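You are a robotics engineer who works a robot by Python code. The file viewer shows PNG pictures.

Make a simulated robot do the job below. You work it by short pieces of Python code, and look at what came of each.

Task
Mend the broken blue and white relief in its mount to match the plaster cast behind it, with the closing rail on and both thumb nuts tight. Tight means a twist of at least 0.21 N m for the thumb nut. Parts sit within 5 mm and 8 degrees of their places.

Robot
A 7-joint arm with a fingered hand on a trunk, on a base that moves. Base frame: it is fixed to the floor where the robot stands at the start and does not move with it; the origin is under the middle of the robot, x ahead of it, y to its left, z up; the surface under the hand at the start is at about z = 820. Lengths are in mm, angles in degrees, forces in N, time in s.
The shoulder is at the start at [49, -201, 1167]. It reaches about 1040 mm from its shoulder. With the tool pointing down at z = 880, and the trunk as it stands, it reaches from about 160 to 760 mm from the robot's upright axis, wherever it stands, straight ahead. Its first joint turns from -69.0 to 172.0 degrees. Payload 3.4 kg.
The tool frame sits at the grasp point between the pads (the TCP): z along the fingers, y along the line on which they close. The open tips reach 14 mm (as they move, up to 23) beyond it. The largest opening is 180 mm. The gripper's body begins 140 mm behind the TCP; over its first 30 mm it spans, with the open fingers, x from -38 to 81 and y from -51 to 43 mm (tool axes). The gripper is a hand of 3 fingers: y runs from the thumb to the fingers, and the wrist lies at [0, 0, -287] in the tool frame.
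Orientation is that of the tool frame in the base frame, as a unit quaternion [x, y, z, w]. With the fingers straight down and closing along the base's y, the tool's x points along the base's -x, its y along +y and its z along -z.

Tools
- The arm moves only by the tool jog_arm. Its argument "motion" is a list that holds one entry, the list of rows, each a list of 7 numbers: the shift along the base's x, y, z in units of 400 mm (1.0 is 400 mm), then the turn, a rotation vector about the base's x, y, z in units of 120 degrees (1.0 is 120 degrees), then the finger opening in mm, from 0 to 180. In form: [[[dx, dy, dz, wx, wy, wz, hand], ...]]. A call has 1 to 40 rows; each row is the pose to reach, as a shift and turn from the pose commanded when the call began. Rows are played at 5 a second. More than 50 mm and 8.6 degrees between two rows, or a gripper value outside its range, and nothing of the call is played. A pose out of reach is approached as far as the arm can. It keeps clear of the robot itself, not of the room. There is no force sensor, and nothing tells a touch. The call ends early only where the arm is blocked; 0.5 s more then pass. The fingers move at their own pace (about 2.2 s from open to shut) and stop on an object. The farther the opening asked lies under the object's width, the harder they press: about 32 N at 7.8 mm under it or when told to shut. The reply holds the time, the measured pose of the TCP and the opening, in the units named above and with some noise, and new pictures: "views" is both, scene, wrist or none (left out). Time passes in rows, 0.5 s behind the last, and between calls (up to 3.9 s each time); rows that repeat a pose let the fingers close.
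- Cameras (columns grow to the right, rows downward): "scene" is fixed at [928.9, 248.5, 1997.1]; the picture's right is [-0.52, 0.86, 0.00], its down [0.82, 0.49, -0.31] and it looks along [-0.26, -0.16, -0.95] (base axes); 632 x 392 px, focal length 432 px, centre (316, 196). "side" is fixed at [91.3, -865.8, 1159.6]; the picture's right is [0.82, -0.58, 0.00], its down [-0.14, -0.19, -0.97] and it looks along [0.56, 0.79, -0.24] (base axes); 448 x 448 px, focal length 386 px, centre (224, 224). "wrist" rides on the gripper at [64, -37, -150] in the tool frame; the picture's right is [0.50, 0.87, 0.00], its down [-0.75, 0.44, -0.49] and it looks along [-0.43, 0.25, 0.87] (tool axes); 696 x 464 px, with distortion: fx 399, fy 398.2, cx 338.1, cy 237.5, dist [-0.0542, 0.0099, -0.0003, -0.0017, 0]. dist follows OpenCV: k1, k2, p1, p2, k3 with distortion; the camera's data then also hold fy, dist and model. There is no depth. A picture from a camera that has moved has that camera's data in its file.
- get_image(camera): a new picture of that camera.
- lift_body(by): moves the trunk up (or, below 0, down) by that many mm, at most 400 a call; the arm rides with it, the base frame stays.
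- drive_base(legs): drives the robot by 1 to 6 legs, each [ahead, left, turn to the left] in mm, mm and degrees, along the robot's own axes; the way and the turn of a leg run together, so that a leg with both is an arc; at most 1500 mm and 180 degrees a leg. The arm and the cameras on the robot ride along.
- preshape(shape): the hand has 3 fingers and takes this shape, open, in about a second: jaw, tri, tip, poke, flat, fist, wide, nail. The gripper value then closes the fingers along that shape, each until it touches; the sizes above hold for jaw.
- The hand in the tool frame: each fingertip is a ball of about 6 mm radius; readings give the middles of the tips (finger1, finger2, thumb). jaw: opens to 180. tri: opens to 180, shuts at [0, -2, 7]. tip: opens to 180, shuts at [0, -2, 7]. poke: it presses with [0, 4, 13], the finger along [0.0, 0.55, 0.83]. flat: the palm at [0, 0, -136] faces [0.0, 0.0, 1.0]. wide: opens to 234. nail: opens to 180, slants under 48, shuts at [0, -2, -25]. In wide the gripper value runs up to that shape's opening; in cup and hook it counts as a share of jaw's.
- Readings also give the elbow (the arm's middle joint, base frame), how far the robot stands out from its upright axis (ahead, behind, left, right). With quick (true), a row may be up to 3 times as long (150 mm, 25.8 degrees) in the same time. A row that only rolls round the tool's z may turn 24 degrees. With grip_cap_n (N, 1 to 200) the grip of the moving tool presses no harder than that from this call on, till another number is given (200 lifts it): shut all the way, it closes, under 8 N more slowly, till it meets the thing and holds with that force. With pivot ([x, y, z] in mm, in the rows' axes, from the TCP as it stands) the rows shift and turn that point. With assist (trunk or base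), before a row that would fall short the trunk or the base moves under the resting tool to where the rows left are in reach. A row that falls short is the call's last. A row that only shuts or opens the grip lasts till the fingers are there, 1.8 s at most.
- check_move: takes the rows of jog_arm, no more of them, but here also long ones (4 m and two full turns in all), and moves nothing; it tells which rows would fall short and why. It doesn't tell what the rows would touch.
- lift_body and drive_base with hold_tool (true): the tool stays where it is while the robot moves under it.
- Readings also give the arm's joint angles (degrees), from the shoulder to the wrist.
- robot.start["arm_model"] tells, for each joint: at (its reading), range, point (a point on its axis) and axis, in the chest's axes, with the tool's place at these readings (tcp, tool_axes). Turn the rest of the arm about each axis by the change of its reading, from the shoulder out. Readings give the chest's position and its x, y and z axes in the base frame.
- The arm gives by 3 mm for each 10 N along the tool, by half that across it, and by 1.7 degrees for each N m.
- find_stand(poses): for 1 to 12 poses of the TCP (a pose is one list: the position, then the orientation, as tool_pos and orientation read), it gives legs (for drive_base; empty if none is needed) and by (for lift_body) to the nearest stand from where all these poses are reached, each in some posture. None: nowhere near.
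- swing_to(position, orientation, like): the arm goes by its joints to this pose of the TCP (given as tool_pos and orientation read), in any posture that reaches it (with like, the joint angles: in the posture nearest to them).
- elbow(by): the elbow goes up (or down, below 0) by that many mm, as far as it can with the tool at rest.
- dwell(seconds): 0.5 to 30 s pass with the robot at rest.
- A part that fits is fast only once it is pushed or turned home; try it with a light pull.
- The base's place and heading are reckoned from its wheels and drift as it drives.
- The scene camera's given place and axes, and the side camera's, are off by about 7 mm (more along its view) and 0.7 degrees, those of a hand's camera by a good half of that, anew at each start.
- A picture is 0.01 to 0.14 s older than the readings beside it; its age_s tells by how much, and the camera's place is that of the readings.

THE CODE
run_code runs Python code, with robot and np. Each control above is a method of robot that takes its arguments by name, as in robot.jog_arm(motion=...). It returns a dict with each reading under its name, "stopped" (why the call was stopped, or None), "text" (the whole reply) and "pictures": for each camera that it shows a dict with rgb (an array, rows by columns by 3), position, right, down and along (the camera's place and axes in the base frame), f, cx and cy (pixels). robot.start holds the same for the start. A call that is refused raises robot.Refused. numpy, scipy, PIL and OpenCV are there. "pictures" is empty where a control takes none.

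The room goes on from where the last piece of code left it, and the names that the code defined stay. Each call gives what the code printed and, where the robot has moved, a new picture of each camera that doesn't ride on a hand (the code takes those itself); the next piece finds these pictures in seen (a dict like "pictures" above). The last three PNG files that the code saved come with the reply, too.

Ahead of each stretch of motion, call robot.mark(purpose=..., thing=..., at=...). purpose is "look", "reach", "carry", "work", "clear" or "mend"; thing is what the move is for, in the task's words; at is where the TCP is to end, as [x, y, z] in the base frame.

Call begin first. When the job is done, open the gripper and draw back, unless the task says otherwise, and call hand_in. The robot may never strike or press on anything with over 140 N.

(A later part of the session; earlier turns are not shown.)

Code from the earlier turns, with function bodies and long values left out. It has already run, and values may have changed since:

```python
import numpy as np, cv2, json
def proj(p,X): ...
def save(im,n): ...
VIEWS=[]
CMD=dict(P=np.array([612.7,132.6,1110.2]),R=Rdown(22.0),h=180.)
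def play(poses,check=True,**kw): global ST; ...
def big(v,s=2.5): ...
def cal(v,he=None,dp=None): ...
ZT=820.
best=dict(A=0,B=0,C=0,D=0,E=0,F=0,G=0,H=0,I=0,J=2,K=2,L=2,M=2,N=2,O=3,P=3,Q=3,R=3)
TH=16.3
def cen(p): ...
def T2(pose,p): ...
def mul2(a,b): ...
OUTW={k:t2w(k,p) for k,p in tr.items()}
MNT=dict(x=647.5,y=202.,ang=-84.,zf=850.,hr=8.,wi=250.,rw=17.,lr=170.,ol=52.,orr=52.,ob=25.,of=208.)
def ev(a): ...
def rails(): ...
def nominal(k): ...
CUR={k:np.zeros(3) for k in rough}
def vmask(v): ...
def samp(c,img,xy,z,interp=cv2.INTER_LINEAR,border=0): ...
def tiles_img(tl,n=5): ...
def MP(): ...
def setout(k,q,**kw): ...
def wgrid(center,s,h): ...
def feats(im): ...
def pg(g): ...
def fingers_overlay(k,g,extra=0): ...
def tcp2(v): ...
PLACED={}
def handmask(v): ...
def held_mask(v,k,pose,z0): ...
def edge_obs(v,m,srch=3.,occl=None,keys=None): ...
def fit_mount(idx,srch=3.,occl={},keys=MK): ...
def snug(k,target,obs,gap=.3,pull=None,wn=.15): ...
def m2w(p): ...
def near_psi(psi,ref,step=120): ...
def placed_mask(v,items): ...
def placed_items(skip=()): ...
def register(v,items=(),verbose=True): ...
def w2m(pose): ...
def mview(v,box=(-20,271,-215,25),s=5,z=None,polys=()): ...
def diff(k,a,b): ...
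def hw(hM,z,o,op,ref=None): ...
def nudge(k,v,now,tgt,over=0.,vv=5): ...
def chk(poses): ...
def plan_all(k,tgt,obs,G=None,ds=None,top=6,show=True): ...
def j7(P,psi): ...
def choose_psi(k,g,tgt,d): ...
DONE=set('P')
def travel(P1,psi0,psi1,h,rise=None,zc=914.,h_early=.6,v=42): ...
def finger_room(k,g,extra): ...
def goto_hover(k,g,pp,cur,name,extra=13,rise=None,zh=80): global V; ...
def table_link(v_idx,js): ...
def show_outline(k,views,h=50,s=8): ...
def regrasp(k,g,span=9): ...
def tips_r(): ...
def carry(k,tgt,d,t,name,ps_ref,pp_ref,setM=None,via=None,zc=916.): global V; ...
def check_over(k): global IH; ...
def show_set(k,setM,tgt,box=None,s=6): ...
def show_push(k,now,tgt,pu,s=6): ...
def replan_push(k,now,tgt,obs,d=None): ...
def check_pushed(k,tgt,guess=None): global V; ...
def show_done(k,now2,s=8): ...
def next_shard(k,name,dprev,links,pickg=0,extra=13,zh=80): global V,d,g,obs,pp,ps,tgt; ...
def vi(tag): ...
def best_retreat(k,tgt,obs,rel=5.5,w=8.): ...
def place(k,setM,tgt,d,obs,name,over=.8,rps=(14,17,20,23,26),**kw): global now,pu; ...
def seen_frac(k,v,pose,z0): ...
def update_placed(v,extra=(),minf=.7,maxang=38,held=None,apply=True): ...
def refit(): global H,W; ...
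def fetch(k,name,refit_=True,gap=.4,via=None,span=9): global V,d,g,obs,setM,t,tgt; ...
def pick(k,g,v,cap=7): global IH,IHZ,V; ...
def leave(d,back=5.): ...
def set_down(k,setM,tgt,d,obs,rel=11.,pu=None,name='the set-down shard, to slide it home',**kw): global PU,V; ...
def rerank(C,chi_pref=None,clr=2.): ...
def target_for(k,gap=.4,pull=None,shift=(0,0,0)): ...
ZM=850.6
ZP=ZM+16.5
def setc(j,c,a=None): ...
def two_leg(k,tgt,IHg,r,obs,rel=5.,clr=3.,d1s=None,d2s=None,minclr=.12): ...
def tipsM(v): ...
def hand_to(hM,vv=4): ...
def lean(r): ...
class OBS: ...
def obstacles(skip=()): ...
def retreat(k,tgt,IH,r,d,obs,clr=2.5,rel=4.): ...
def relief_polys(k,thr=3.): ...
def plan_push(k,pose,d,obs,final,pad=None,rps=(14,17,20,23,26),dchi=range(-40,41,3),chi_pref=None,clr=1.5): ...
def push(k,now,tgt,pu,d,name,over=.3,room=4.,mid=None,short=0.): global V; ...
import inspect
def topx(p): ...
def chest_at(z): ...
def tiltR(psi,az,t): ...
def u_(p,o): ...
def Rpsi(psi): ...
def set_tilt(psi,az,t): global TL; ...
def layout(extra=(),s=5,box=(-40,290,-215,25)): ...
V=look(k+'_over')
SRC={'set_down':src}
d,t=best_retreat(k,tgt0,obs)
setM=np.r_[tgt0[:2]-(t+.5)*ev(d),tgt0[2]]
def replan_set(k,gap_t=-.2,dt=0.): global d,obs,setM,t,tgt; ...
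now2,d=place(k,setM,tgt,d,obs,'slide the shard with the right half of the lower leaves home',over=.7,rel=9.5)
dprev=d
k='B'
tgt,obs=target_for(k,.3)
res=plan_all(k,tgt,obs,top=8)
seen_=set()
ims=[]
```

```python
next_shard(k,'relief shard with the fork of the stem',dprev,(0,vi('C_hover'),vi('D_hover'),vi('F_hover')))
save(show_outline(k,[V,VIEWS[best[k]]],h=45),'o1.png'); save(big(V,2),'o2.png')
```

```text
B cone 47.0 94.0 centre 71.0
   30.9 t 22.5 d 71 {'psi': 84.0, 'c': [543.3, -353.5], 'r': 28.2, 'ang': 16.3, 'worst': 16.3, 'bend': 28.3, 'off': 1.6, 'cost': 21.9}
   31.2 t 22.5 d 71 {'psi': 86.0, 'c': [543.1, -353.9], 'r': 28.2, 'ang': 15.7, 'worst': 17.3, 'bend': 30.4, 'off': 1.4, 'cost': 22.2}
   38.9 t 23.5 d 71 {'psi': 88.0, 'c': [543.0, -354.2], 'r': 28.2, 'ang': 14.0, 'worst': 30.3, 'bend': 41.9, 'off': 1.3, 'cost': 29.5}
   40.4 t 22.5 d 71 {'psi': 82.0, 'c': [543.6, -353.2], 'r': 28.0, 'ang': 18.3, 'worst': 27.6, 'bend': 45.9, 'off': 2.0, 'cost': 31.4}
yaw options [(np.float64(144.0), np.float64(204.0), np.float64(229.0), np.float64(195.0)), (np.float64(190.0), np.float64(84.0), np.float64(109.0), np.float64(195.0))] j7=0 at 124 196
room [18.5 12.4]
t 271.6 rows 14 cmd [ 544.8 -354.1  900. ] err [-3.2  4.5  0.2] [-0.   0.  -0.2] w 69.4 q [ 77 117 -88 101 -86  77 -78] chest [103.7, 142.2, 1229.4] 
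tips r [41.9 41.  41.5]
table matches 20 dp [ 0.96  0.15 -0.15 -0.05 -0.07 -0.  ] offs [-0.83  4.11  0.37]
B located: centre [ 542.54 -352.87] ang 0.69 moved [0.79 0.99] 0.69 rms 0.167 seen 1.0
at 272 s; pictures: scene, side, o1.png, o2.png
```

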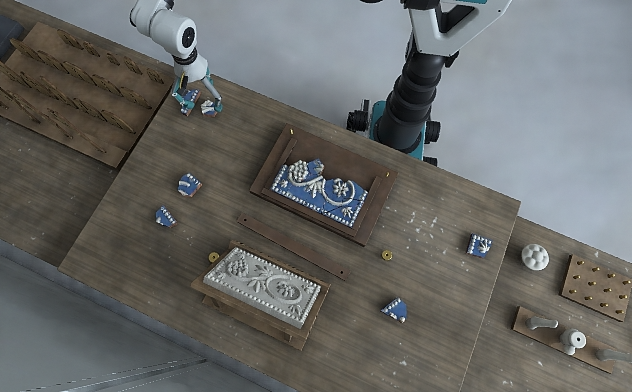

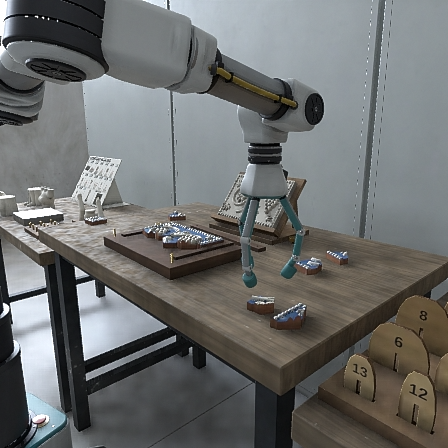

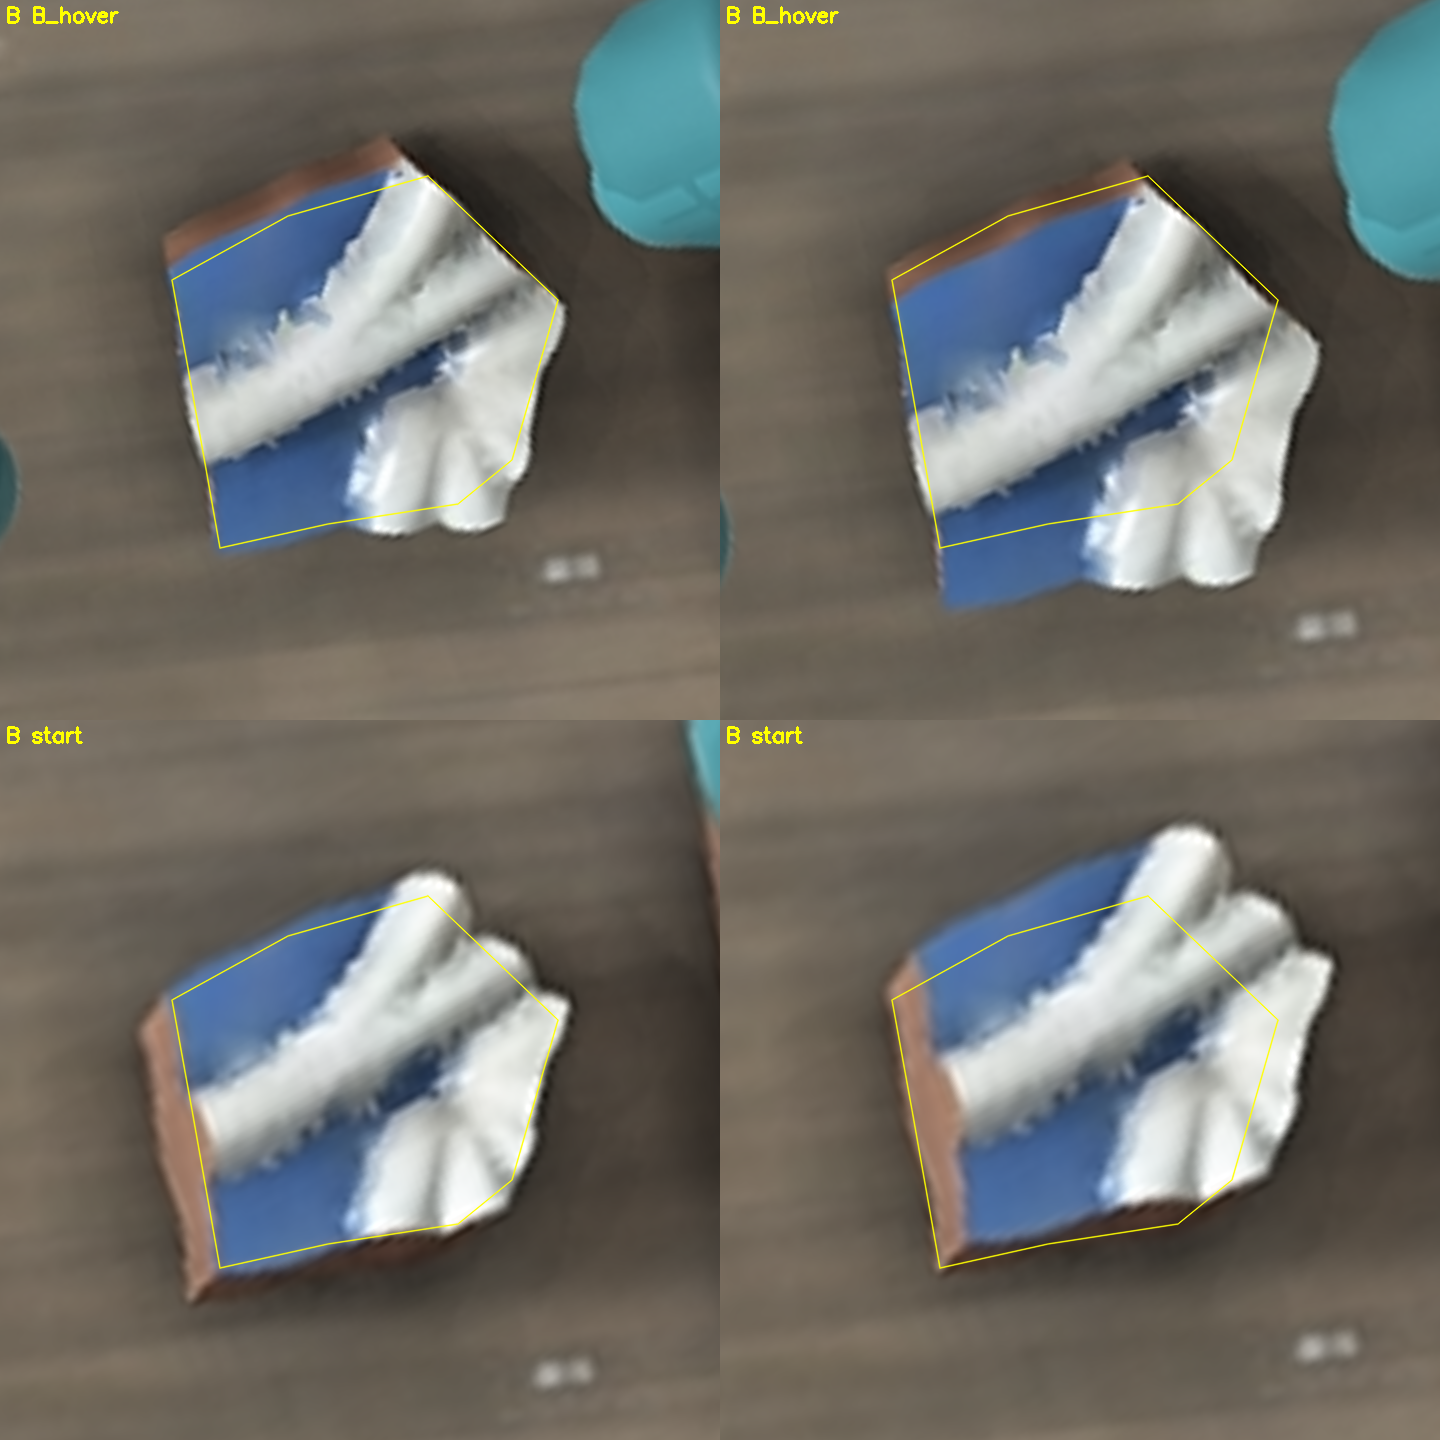

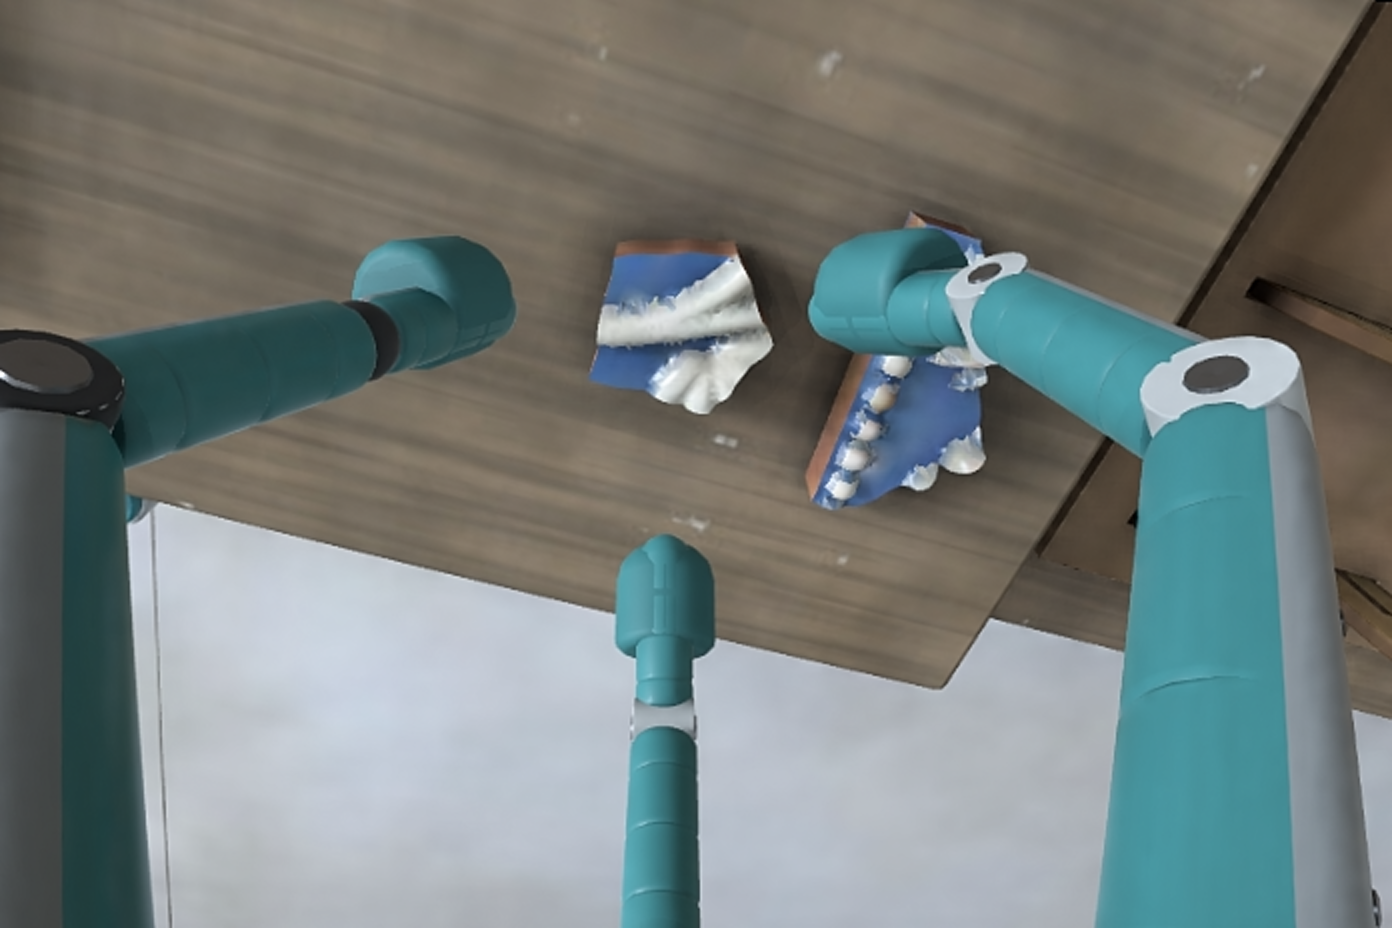

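```python
OFF=np.array([-1.7,1.3,1.3])
src=inspect.getsource(pick).replace("o,op=offs(v); cw","o,op=offs(v); o=np.r_[.35*o[:2]+.65*OFF[:2],.6*o[2]+.4*OFF[2]]; cw"); exec(src); SRC['pick']=src
setout('B',[(168,272),(175,315),(182,360),(190,410),(205,460),(212,500),(222,556),(290,545),(350,528),(400,520),(440,515),(496,500),(516,455),(522,420),(532,380),(545,345),(558,298),(520,268),(480,235),(440,195),(405,162),(380,172),(340,188),(290,205),(240,232),(200,255)],h=45)
fetch(k,'relief shard with the fork of the stem',gap=.2)
```

```text
W,H 248.40245487750985 169.36803163680835 median abs 0.22640333140388735 rms 0.5149858171340536 mean -0.002073353948533252
target vs nominal [-0.76 -2.61  1.8 ]
grasp {'psi': 84.0, 'c': [542.3, -353.4], 'r': 28.1, 'ang': 15.0, 'worst': 16.9, 'bend': 7.4, 'off': 0.7, 'cost': 17.6}
room [18.8 12.4]
t 274.1 rows 8 cmd [ 543.7 -355.7  837.6] err [-0.9  2.1  0.4] [0.  0.1 0.1] w 43.1 q [ 78 114 -98  99 -88  68 -78] chest [103.6, 141.6, 1235.3] 
tips [[23.3, 12.5, 6.3], [-23.2, 12.2, 6.2], [0.5, -25.0, 6.5]] expected w 44.2
B located: centre [ 541.67 -352.85] ang 0.92 moved [0.11 0.7 ] 0.92 rms 0.092 seen 0.86
grip height 16.7 tcp-plan [1.7 1.3]
cone 48.0 92.0 [(60, np.float64(26.0)), (63, np.float64(23.0)), (67, np.float64(20.5)), (70, np.float64(20.5)), (73, np.float64(20.5)), (77, np.float64(20.5)), (80, np.float64(21.0))]
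t 278.7 rows 17 cmd [524.2  75.8 906. ] err [-3.8 -0.5  1.3] [-0.   0.2 -0.3] w 42.4 q [ 81  66 -82 125 -96  91 -27] chest [105.2, 144.9, 1228.7] 
reg n 48 ['Bout', 'Lend', 'Lin', 'Lout', 'OF', 'OR', 'Rend', 'Rin', 'Rout'] med 0.09 dp [ 0.7  -0.36  0.42  0.01 -0.03  0.11] offs [-1.81  0.67  0.87] -0.32
B located: centre [520.87  75.26] ang 24.17 moved [0.35 0.36] 0.24 rms 0.132 seen 0.87
placed moved {'J': [-0.03, 0.39, 0.09], 'R': [1.63, 0.68, -1.58], 'I': [0.24, 0.61, 0.54]}
at 279 s; pictures: scene, side, o2.png, o1.png
```

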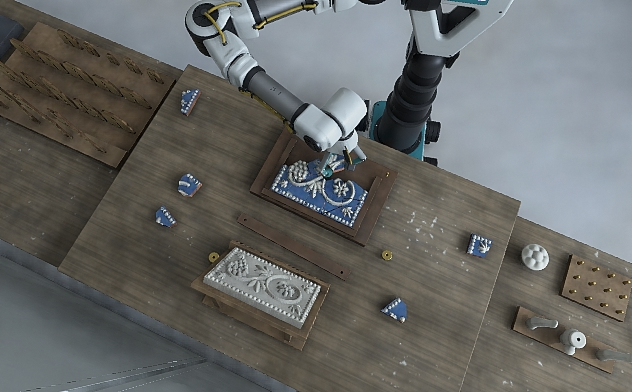

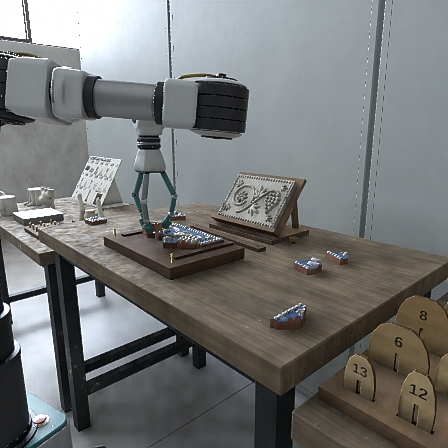

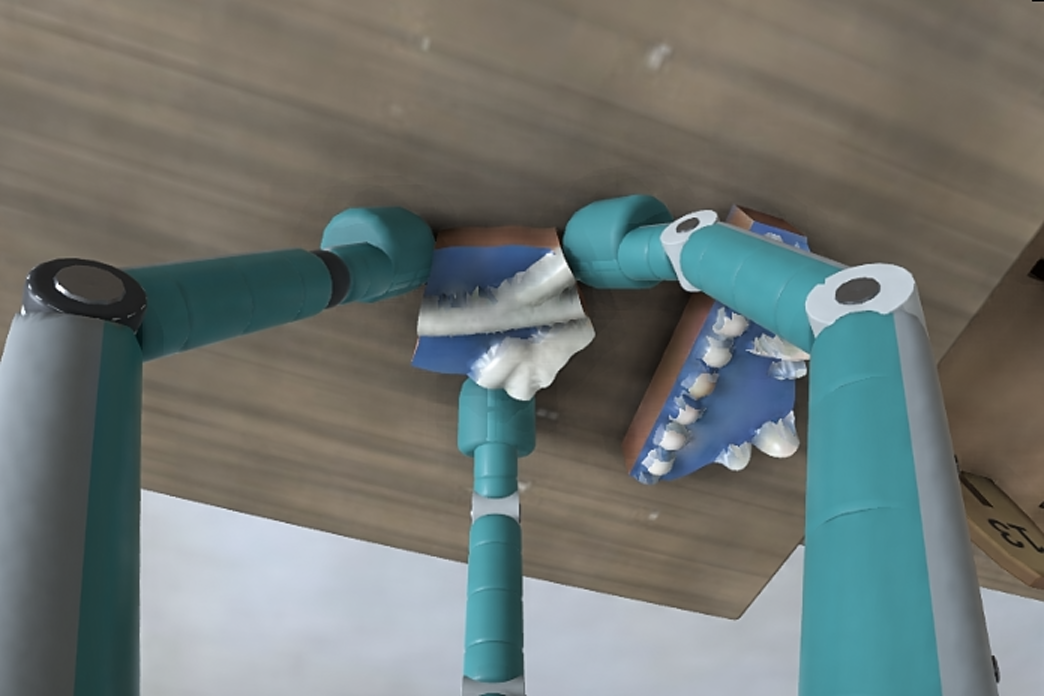

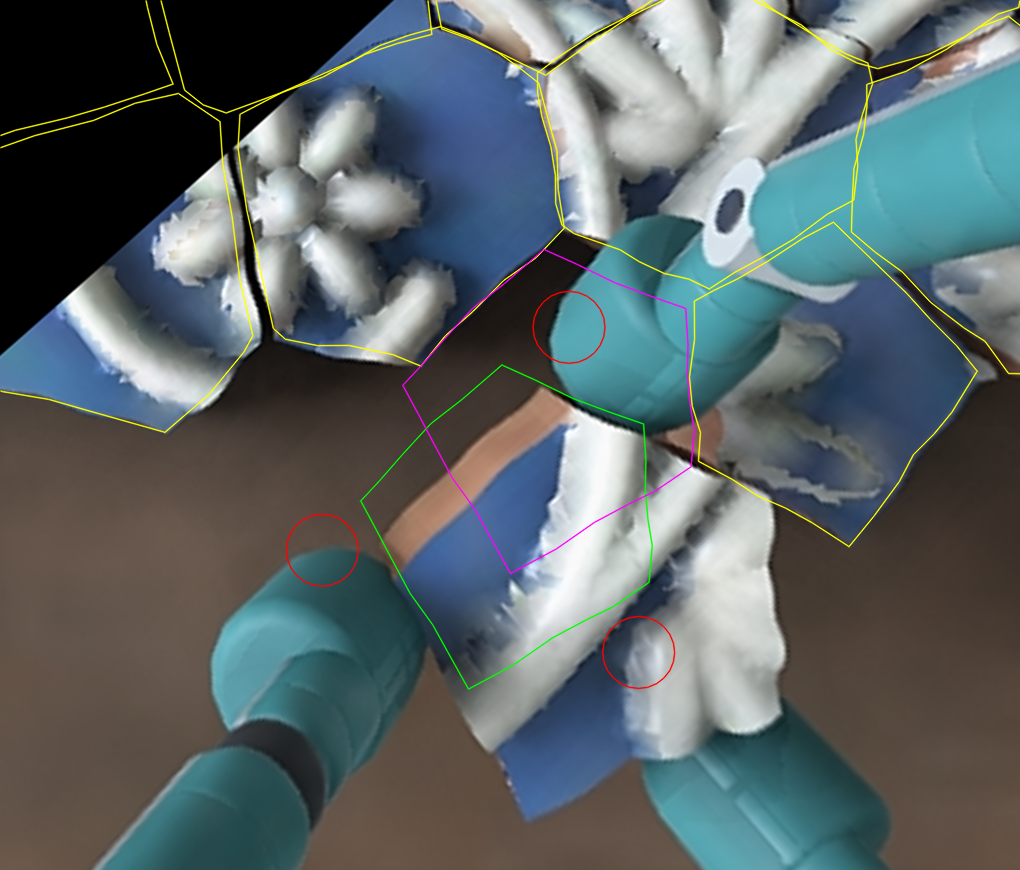

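```python
replan_set(k,-.6)
now2,d=place(k,setM,tgt,d,obs,'slide the shard with the fork of the stem home',over=.7,rel=9.5)
update_placed(V,extra=[(k,mul2(MP(),now2),ZM)])
```

```text
cone 46.0 90.0 [(60, np.float64(24.5)), (63, np.float64(22.0)), (66, np.float64(20.0)), (69, np.float64(20.0)), (72, np.float64(20.0)), (75, np.float64(20.0)), (78, np.float64(20.5))]
target vs nominal [-0.17 -1.84 -0.02] slide [ 7.79 20.37 -0.66] 69
push {'hc': [104.0, -167.2], 'chi': 74.1, 'rp': 23, 'worst': 7.1, 'inc': 47.5, 'bend': 0, 'lat': [15.0, -16.3], 'cl': 4.400000095367432, 'lean': 0.1, 'cost': -3.7}
t 280.9 rows 7 cmd [523.6  76.2 866.1] err [-2.9  1.4  0.4] [0.2 0.1 0.2] w 52.3 q [  77   65  -83  124 -100   87  -27] chest [105.1, 144.9, 1228.7] 
t 283.7 rows 12 cmd [487.7  82.6 903.7] err [-2.6  1.5  0.4] [ 0.2 -0.1  0. ] w 34.4 q [ 79  65 -80 130 -96  92  37] chest [105.2, 145.0, 1227.7] 
tips r [23.  23.4 23. ]
reg n 36 ['Lin', 'Lout', 'OF', 'OL', 'Rend', 'Rin', 'Rout'] med 0.09 dp [-0.19 -0.43  0.38  0.01 -0.01  0.06] offs [-1.74  1.59  0.66] 0.04
B located: centre [521.37  76.95] ang 23.41 moved [1.08 1.26] 0.32 rms 0.092 seen 1.0
vs plan [-1.16  1.19  0.32] seen 1.0
to go [ 8.95 19.17 -0.98]
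d 65.0 {'hc': [103.3, -166.0], 'chi': 75.1, 'rp': 23, 'worst': 6.0, 'inc': 51.6, 'bend': 0, 'lat': [13.8, -17.5], 'cl': 3.9000000953674316, 'lean': -0.1, 'cost': -8.8}
start back 75 6.5 room 4.1
t 285.8 rows 8 cmd [515.2  74.  866.4] err [-3.6  1.6  0.8] [-0.1  0.1  0.1] w 34.4 q [  75   66  -81  125 -100   88   32] chest [105.2, 145.0, 1227.7] 
reg n 27 ['Lend', 'Lin', 'OF', 'Rin'] med 0.03 dp [ 0.31  0.42 -0.78  0.   -0.01 -0.  ] offs [-2.33  0.91  0.92] -0.0
B located: centre [540.82  69.28] ang 23.44 moved [-0.46 -0.51] 1.01 rms 0.082 seen 0.86
to go [-0.46  0.5  -1.01] gap -1.03 tips r [23.  23.4 23. ]
placed moved {'R': [-0.51, -0.25, 1.37], 'O': [0.8, -0.52, -0.28]}
at 286 s; pictures: scene, side, o2.png, o1.png
```

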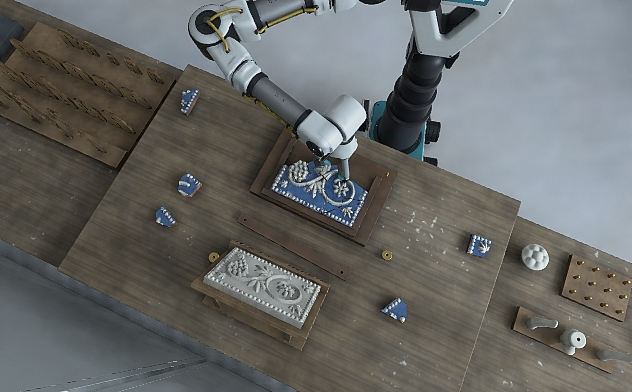

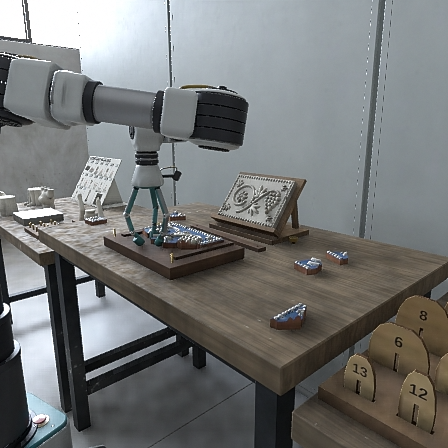

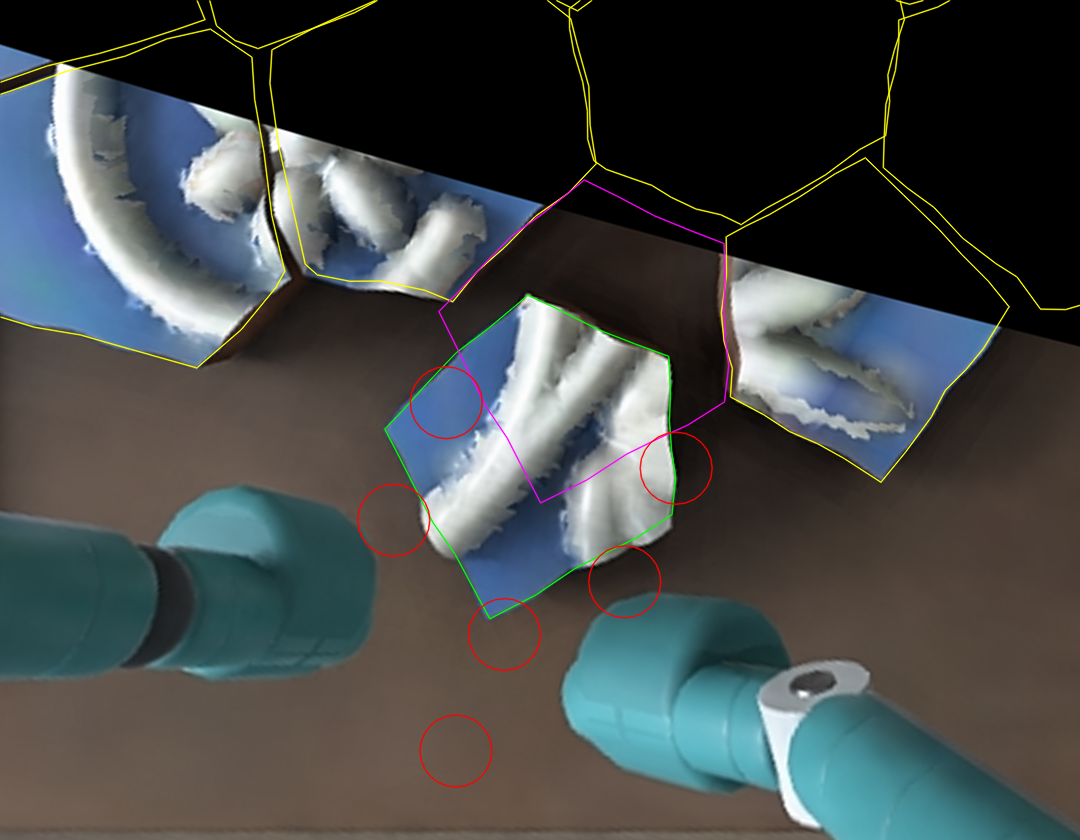

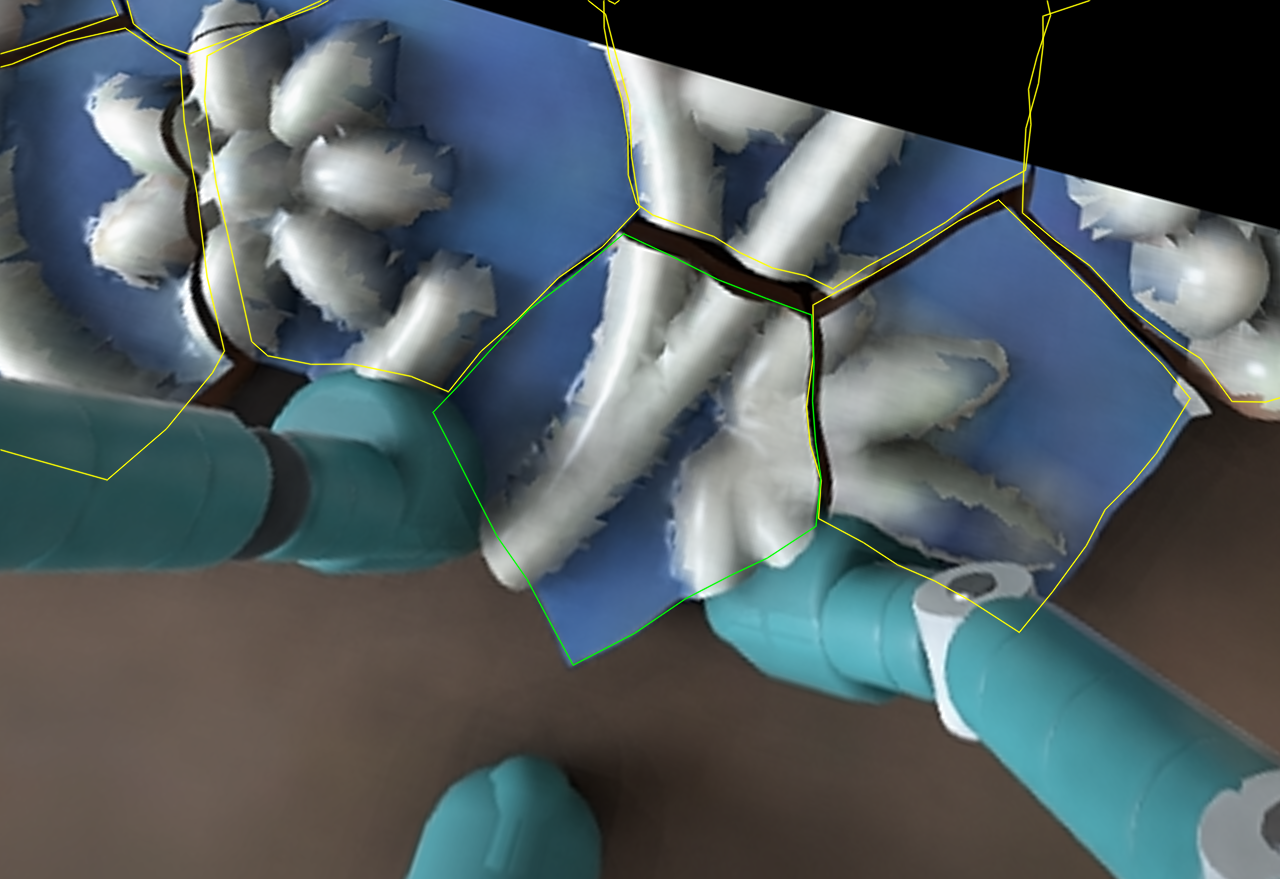

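```python
c0=cen(OUTW[k]); tgt=now2+np.array([.8,2.4,0])
robot.mark(purpose='work',thing='slide the shard with the fork of the stem home',at=[CMD['P'][0]+3,CMD['P'][1],ZP])
play(nudge(k,V,now2,tgt,over=.4,vv=4))
now2=check_pushed(k,tgt); update_placed(V,extra=[(k,mul2(MP(),now2),ZM)]); save(show_done(k,now2),'o1.png'); print(diff(k,now2,nominal(k)))
```

```text
t 286.5 rows 1 cmd [518.1  73.3 866.4] err [-3.  -0.2  0.4] [-0.1  0.   0.1] w 34.4 q [  75   66  -81  125 -100   88   31] chest [105.1, 145.0, 1227.7] 
reg n 29 ['Lend', 'Lin', 'OF', 'Rin'] med 0.03 dp [ 1.03  0.13 -1.01  0.   -0.01  0.  ] offs [-2.59  0.77  0.81] 0.05
B located: centre [542.81  68.26] ang 24.18 moved [-0.47 -0.44] 0.74 rms 0.081 seen 0.87
to go [-0.39  0.51 -0.74] gap -1.6 tips r [23.  23.4 23. ]
placed moved {'R': [-0.51, 0.04, -0.14], 'O': [-0.23, 0.1, -0.38]}
[ 1.48 -0.45  1.74]
at 287 s; pictures: scene, side, o1.png
```

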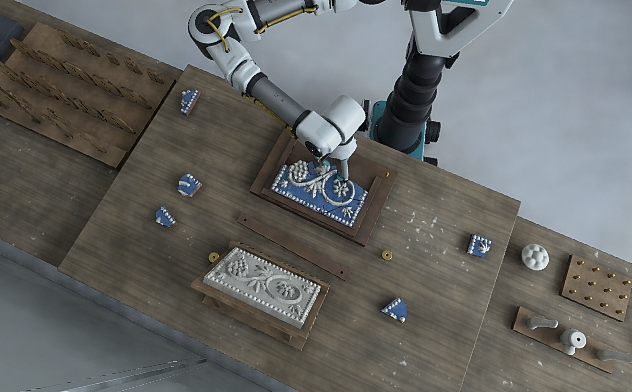

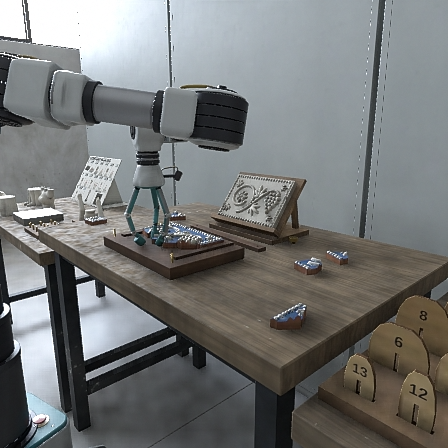

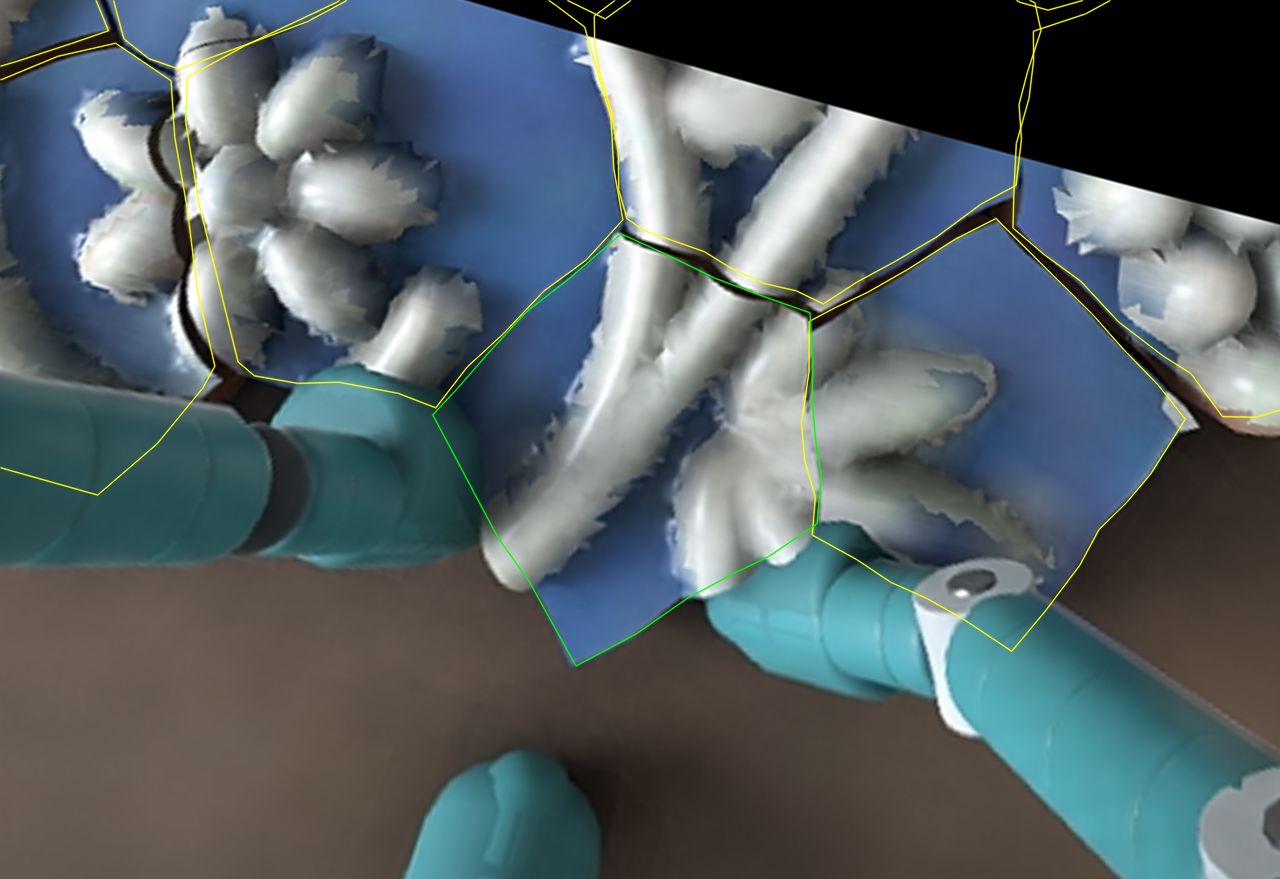

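```python
PLACED[k]=now2; DONE.add(k); dprev=d
print(MNT)
def vis(v,X):
    c=cal(v); dd=X-c['position']
    if dd@c['along']<.6*np.linalg.norm(dd): return None
    u=proj(c,X); 
    if not(12<u[0]<684 and 12<u[1]<452): return None
    if vmask(v)[int(u[1]),int(u[0])]: return None
    return u
SV={}
for nm,a in(('L',125.4-152.2),('R',125.4+152.2)):
    X=np.r_[m2w(np.array([a,-187.])),ZM+26]; SV[nm]=[]
    for i,v in enumerate(VIEWS):
        if 'st' not in v or not any(s in v.get('tag','') for s in('_over','_set','_push')): continue
        u=vis(v,X)
        if u is not None and vis(v,X-[0,0,26]) is not None: SV[nm].append(i)
    print(nm,[(i,VIEWS[i]['tag']) for i in SV[nm]])
def pcrop(v,X,hw=24,s=6,marks=()):
    c=cal(v); u=proj(c,X); M=np.array([[s,0,-s*(u[0]-hw)],[0,s,-s*(u[1]-hw)]],float); im=cv2.warpAffine(v['rgb'].astype(np.float32),M,(2*hw*s,2*hw*s),flags=cv2.INTER_CUBIC).clip(0,255).astype(np.uint8).copy()
    for Y,col in marks:
        q=(proj(c,Y)-u+hw)*s; cv2.polylines(im,[(q*16).round().astype(np.int32)],True,col,1,cv2.LINE_AA,shift=4)
    cv2.putText(im,v.get('tag',''),(3,14),0,.5,(255,255,0),1); return im
circ=lambda c,r,z:np.c_[np.array(c)+r*ev(np.arange(0,360,15.)),np.full(24,z)]
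for nm,a,f in(('L',125.4-152.2,'o1.png'),('R',125.4+152.2,'o2.png')):
    c_=m2w(np.array([a,-187.])); ims=[pcrop(VIEWS[i],np.r_[c_,ZM+13],hw=36,s=4,marks=[(circ(c_,3,ZM+26),(255,0,0)),(circ(c_,3,ZM),(0,255,0))]) for i in SV[nm][:20]]
    save(tiles_img(ims,5),f)
```

```text
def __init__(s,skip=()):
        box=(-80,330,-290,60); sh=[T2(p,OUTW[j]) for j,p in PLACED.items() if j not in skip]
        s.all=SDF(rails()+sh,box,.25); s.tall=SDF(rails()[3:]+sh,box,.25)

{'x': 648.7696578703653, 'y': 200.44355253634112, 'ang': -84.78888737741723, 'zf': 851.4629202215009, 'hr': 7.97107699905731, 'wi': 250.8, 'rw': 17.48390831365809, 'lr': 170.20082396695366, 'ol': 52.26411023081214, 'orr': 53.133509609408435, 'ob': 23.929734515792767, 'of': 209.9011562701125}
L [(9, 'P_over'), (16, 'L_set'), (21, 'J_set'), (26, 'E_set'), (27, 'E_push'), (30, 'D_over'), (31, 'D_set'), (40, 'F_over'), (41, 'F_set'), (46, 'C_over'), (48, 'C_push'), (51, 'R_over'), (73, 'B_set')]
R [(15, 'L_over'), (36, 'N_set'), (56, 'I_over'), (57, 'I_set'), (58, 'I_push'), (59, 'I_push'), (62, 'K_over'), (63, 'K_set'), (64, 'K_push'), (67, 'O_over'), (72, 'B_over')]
at 287 s; pictures: o1.png, o2.png
```

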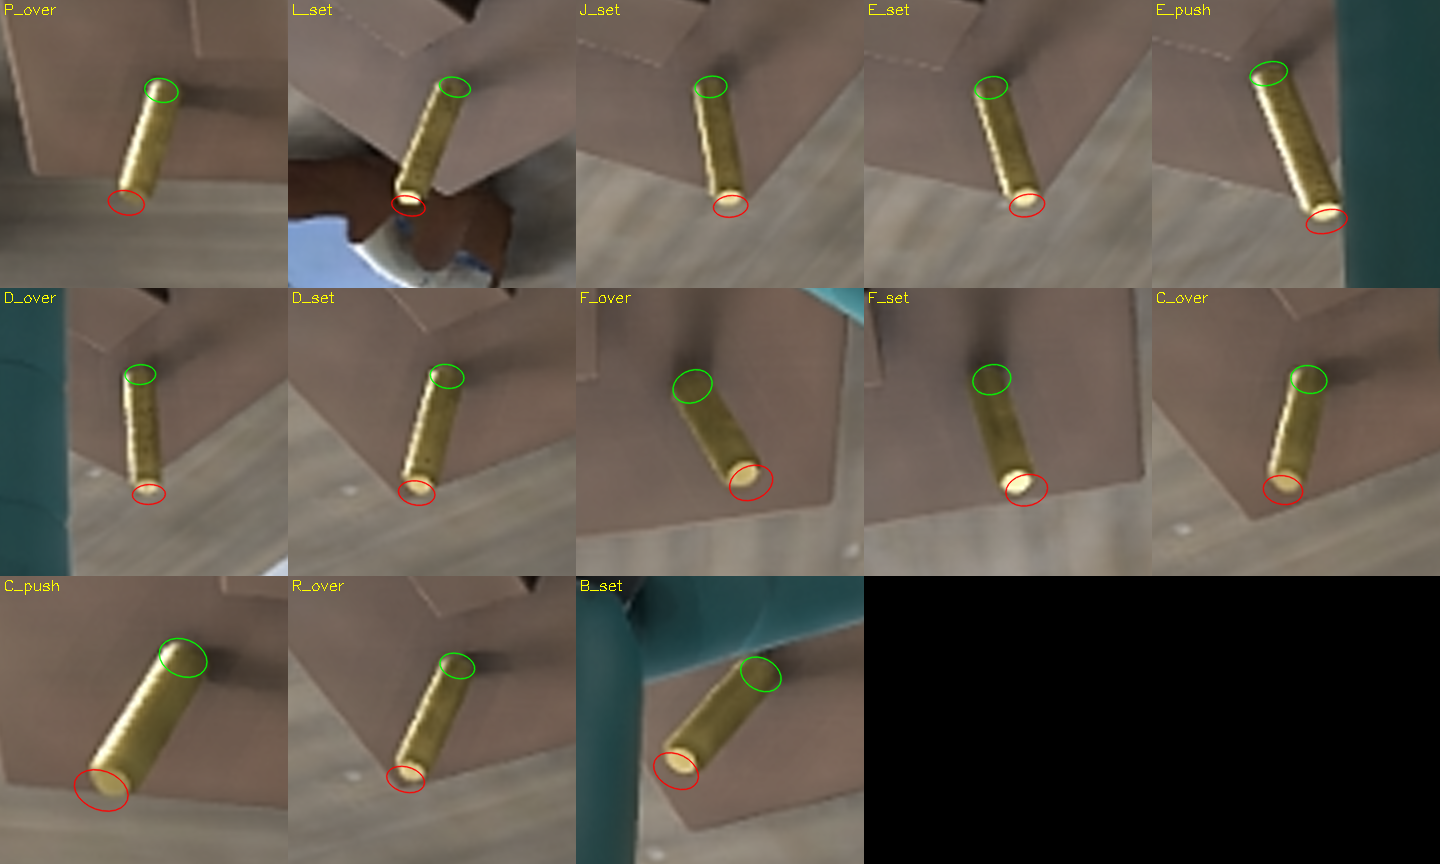

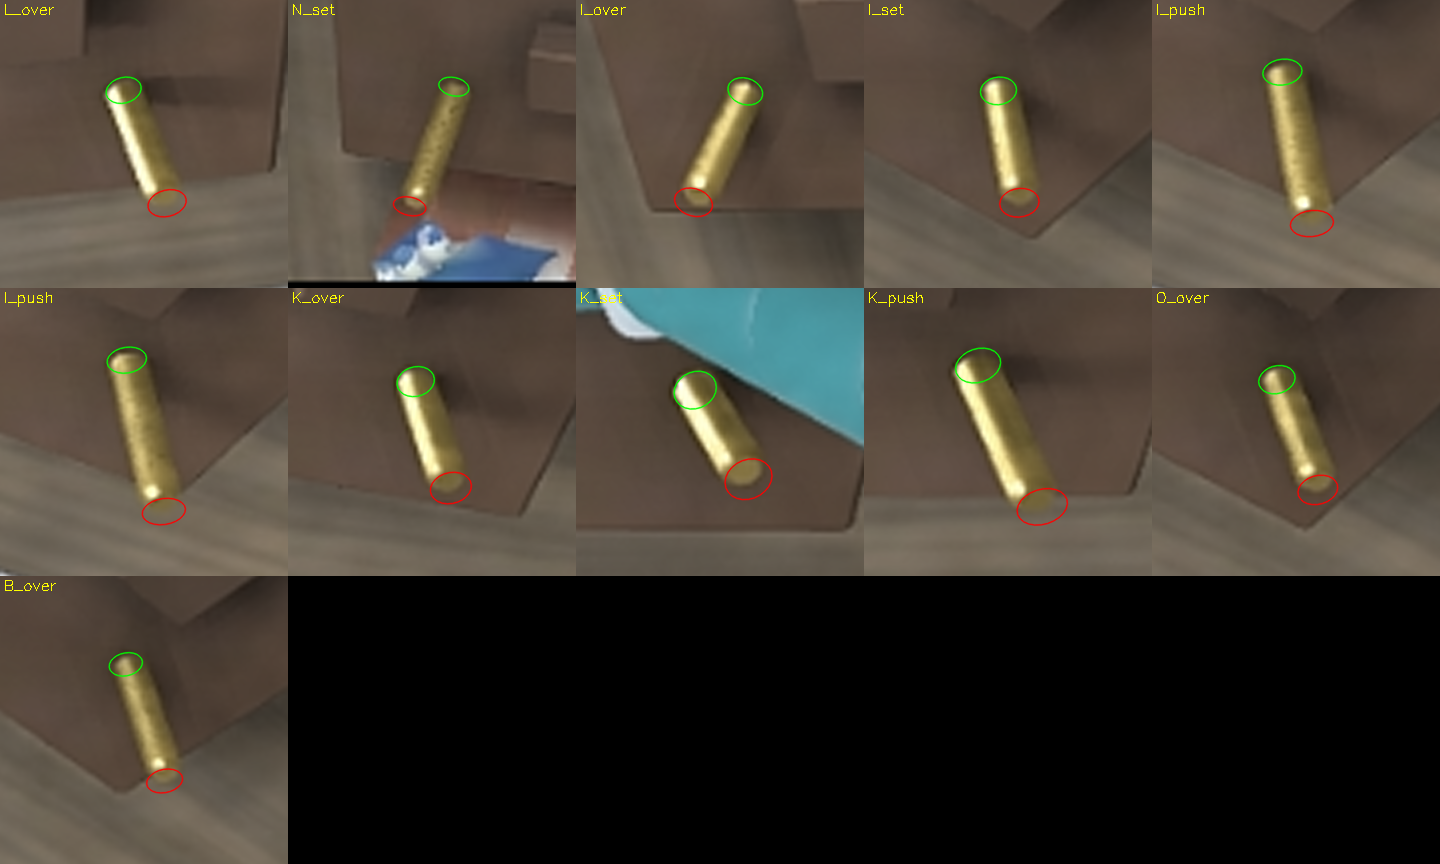

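```python
print([ (cen(p).round(1),np.ptp(p,axis=0).round(1)) for p in rails()])
k='M'; next_shard(k,'front left corner shard of the relief',dprev,(1,2,3,vi('K_hover'),vi('O_hover'),vi('L_hover')))
save(show_outline(k,[V,VIEWS[vi('O_hover')]],h=48),'o1.png'); save(big(V,2),'o2.png')
```

```text
[(array([ -8.5, -76.6]), array([ 17. , 187.2])), (array([125.4,   8.5]), array([284.8,  17. ])), (array([259.3, -76.6]), array([ 17. , 187.2])), (array([ -26.6, -187. ]), array([6., 6.])), (array([ 277.4, -187. ]), array([6., 6.]))]
M cone 89.0 167.0 centre 128.0
   37.2 t 28.5 d 128 {'psi': 62.0, 'c': [505.0, 524.7], 'r': 33.8, 'ang': 23.6, 'worst': 23.6, 'bend': 4.8, 'off': 1.9, 'cost': 25.8}
   38.3 t 28.5 d 128 {'psi': 64.0, 'c': [505.1, 524.1], 'r': 33.8, 'ang': 25.2, 'worst': 25.2, 'bend': 0.0, 'off': 2.1, 'cost': 26.9}
   40.6 t 28.5 d 128 {'psi': 66.0, 'c': [505.3, 523.6], 'r': 33.8, 'ang': 27.2, 'worst': 27.2, 'bend': 0.0, 'off': 2.4, 'cost': 29.2}
   41.7 t 24.5 d 136 {'psi': 60.0, 'c': [504.6, 525.1], 'r': 33.8, 'ang': 25.6, 'worst': 25.6, 'bend': 22.5, 'off': 1.6, 'cost': 30.3}
yaw options [(np.float64(214.0), np.float64(182.0), np.float64(88.0), np.float64(169.0)), (np.float64(227.0), np.float64(302.0), np.float64(208.0), np.float64(169.0))] j7=0 at 207 210
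room [220.3  11.7]
t 290.2 rows 16 cmd [506.7 523.4 900.2] err [-3.   0.5  1.7] [-0.2  0.1 -0.2] w 81.2 q [  85   -5  -83   62 -101   93   26] chest [105.7, 149.9, 1226.5] 
tips r [47.1 46.5 47.1]
table matches 81 dp [-0.52 -0.36 -1.09 -0.07  0.04  0.05] offs [-2.28  0.98  1.64]
M located: centre [503.41 524.09] ang 0.67 moved [ 0.35 -0.54] 0.67 rms 0.245 seen 1.0
at 290 s; pictures: scene, side, o1.png, o2.png
```

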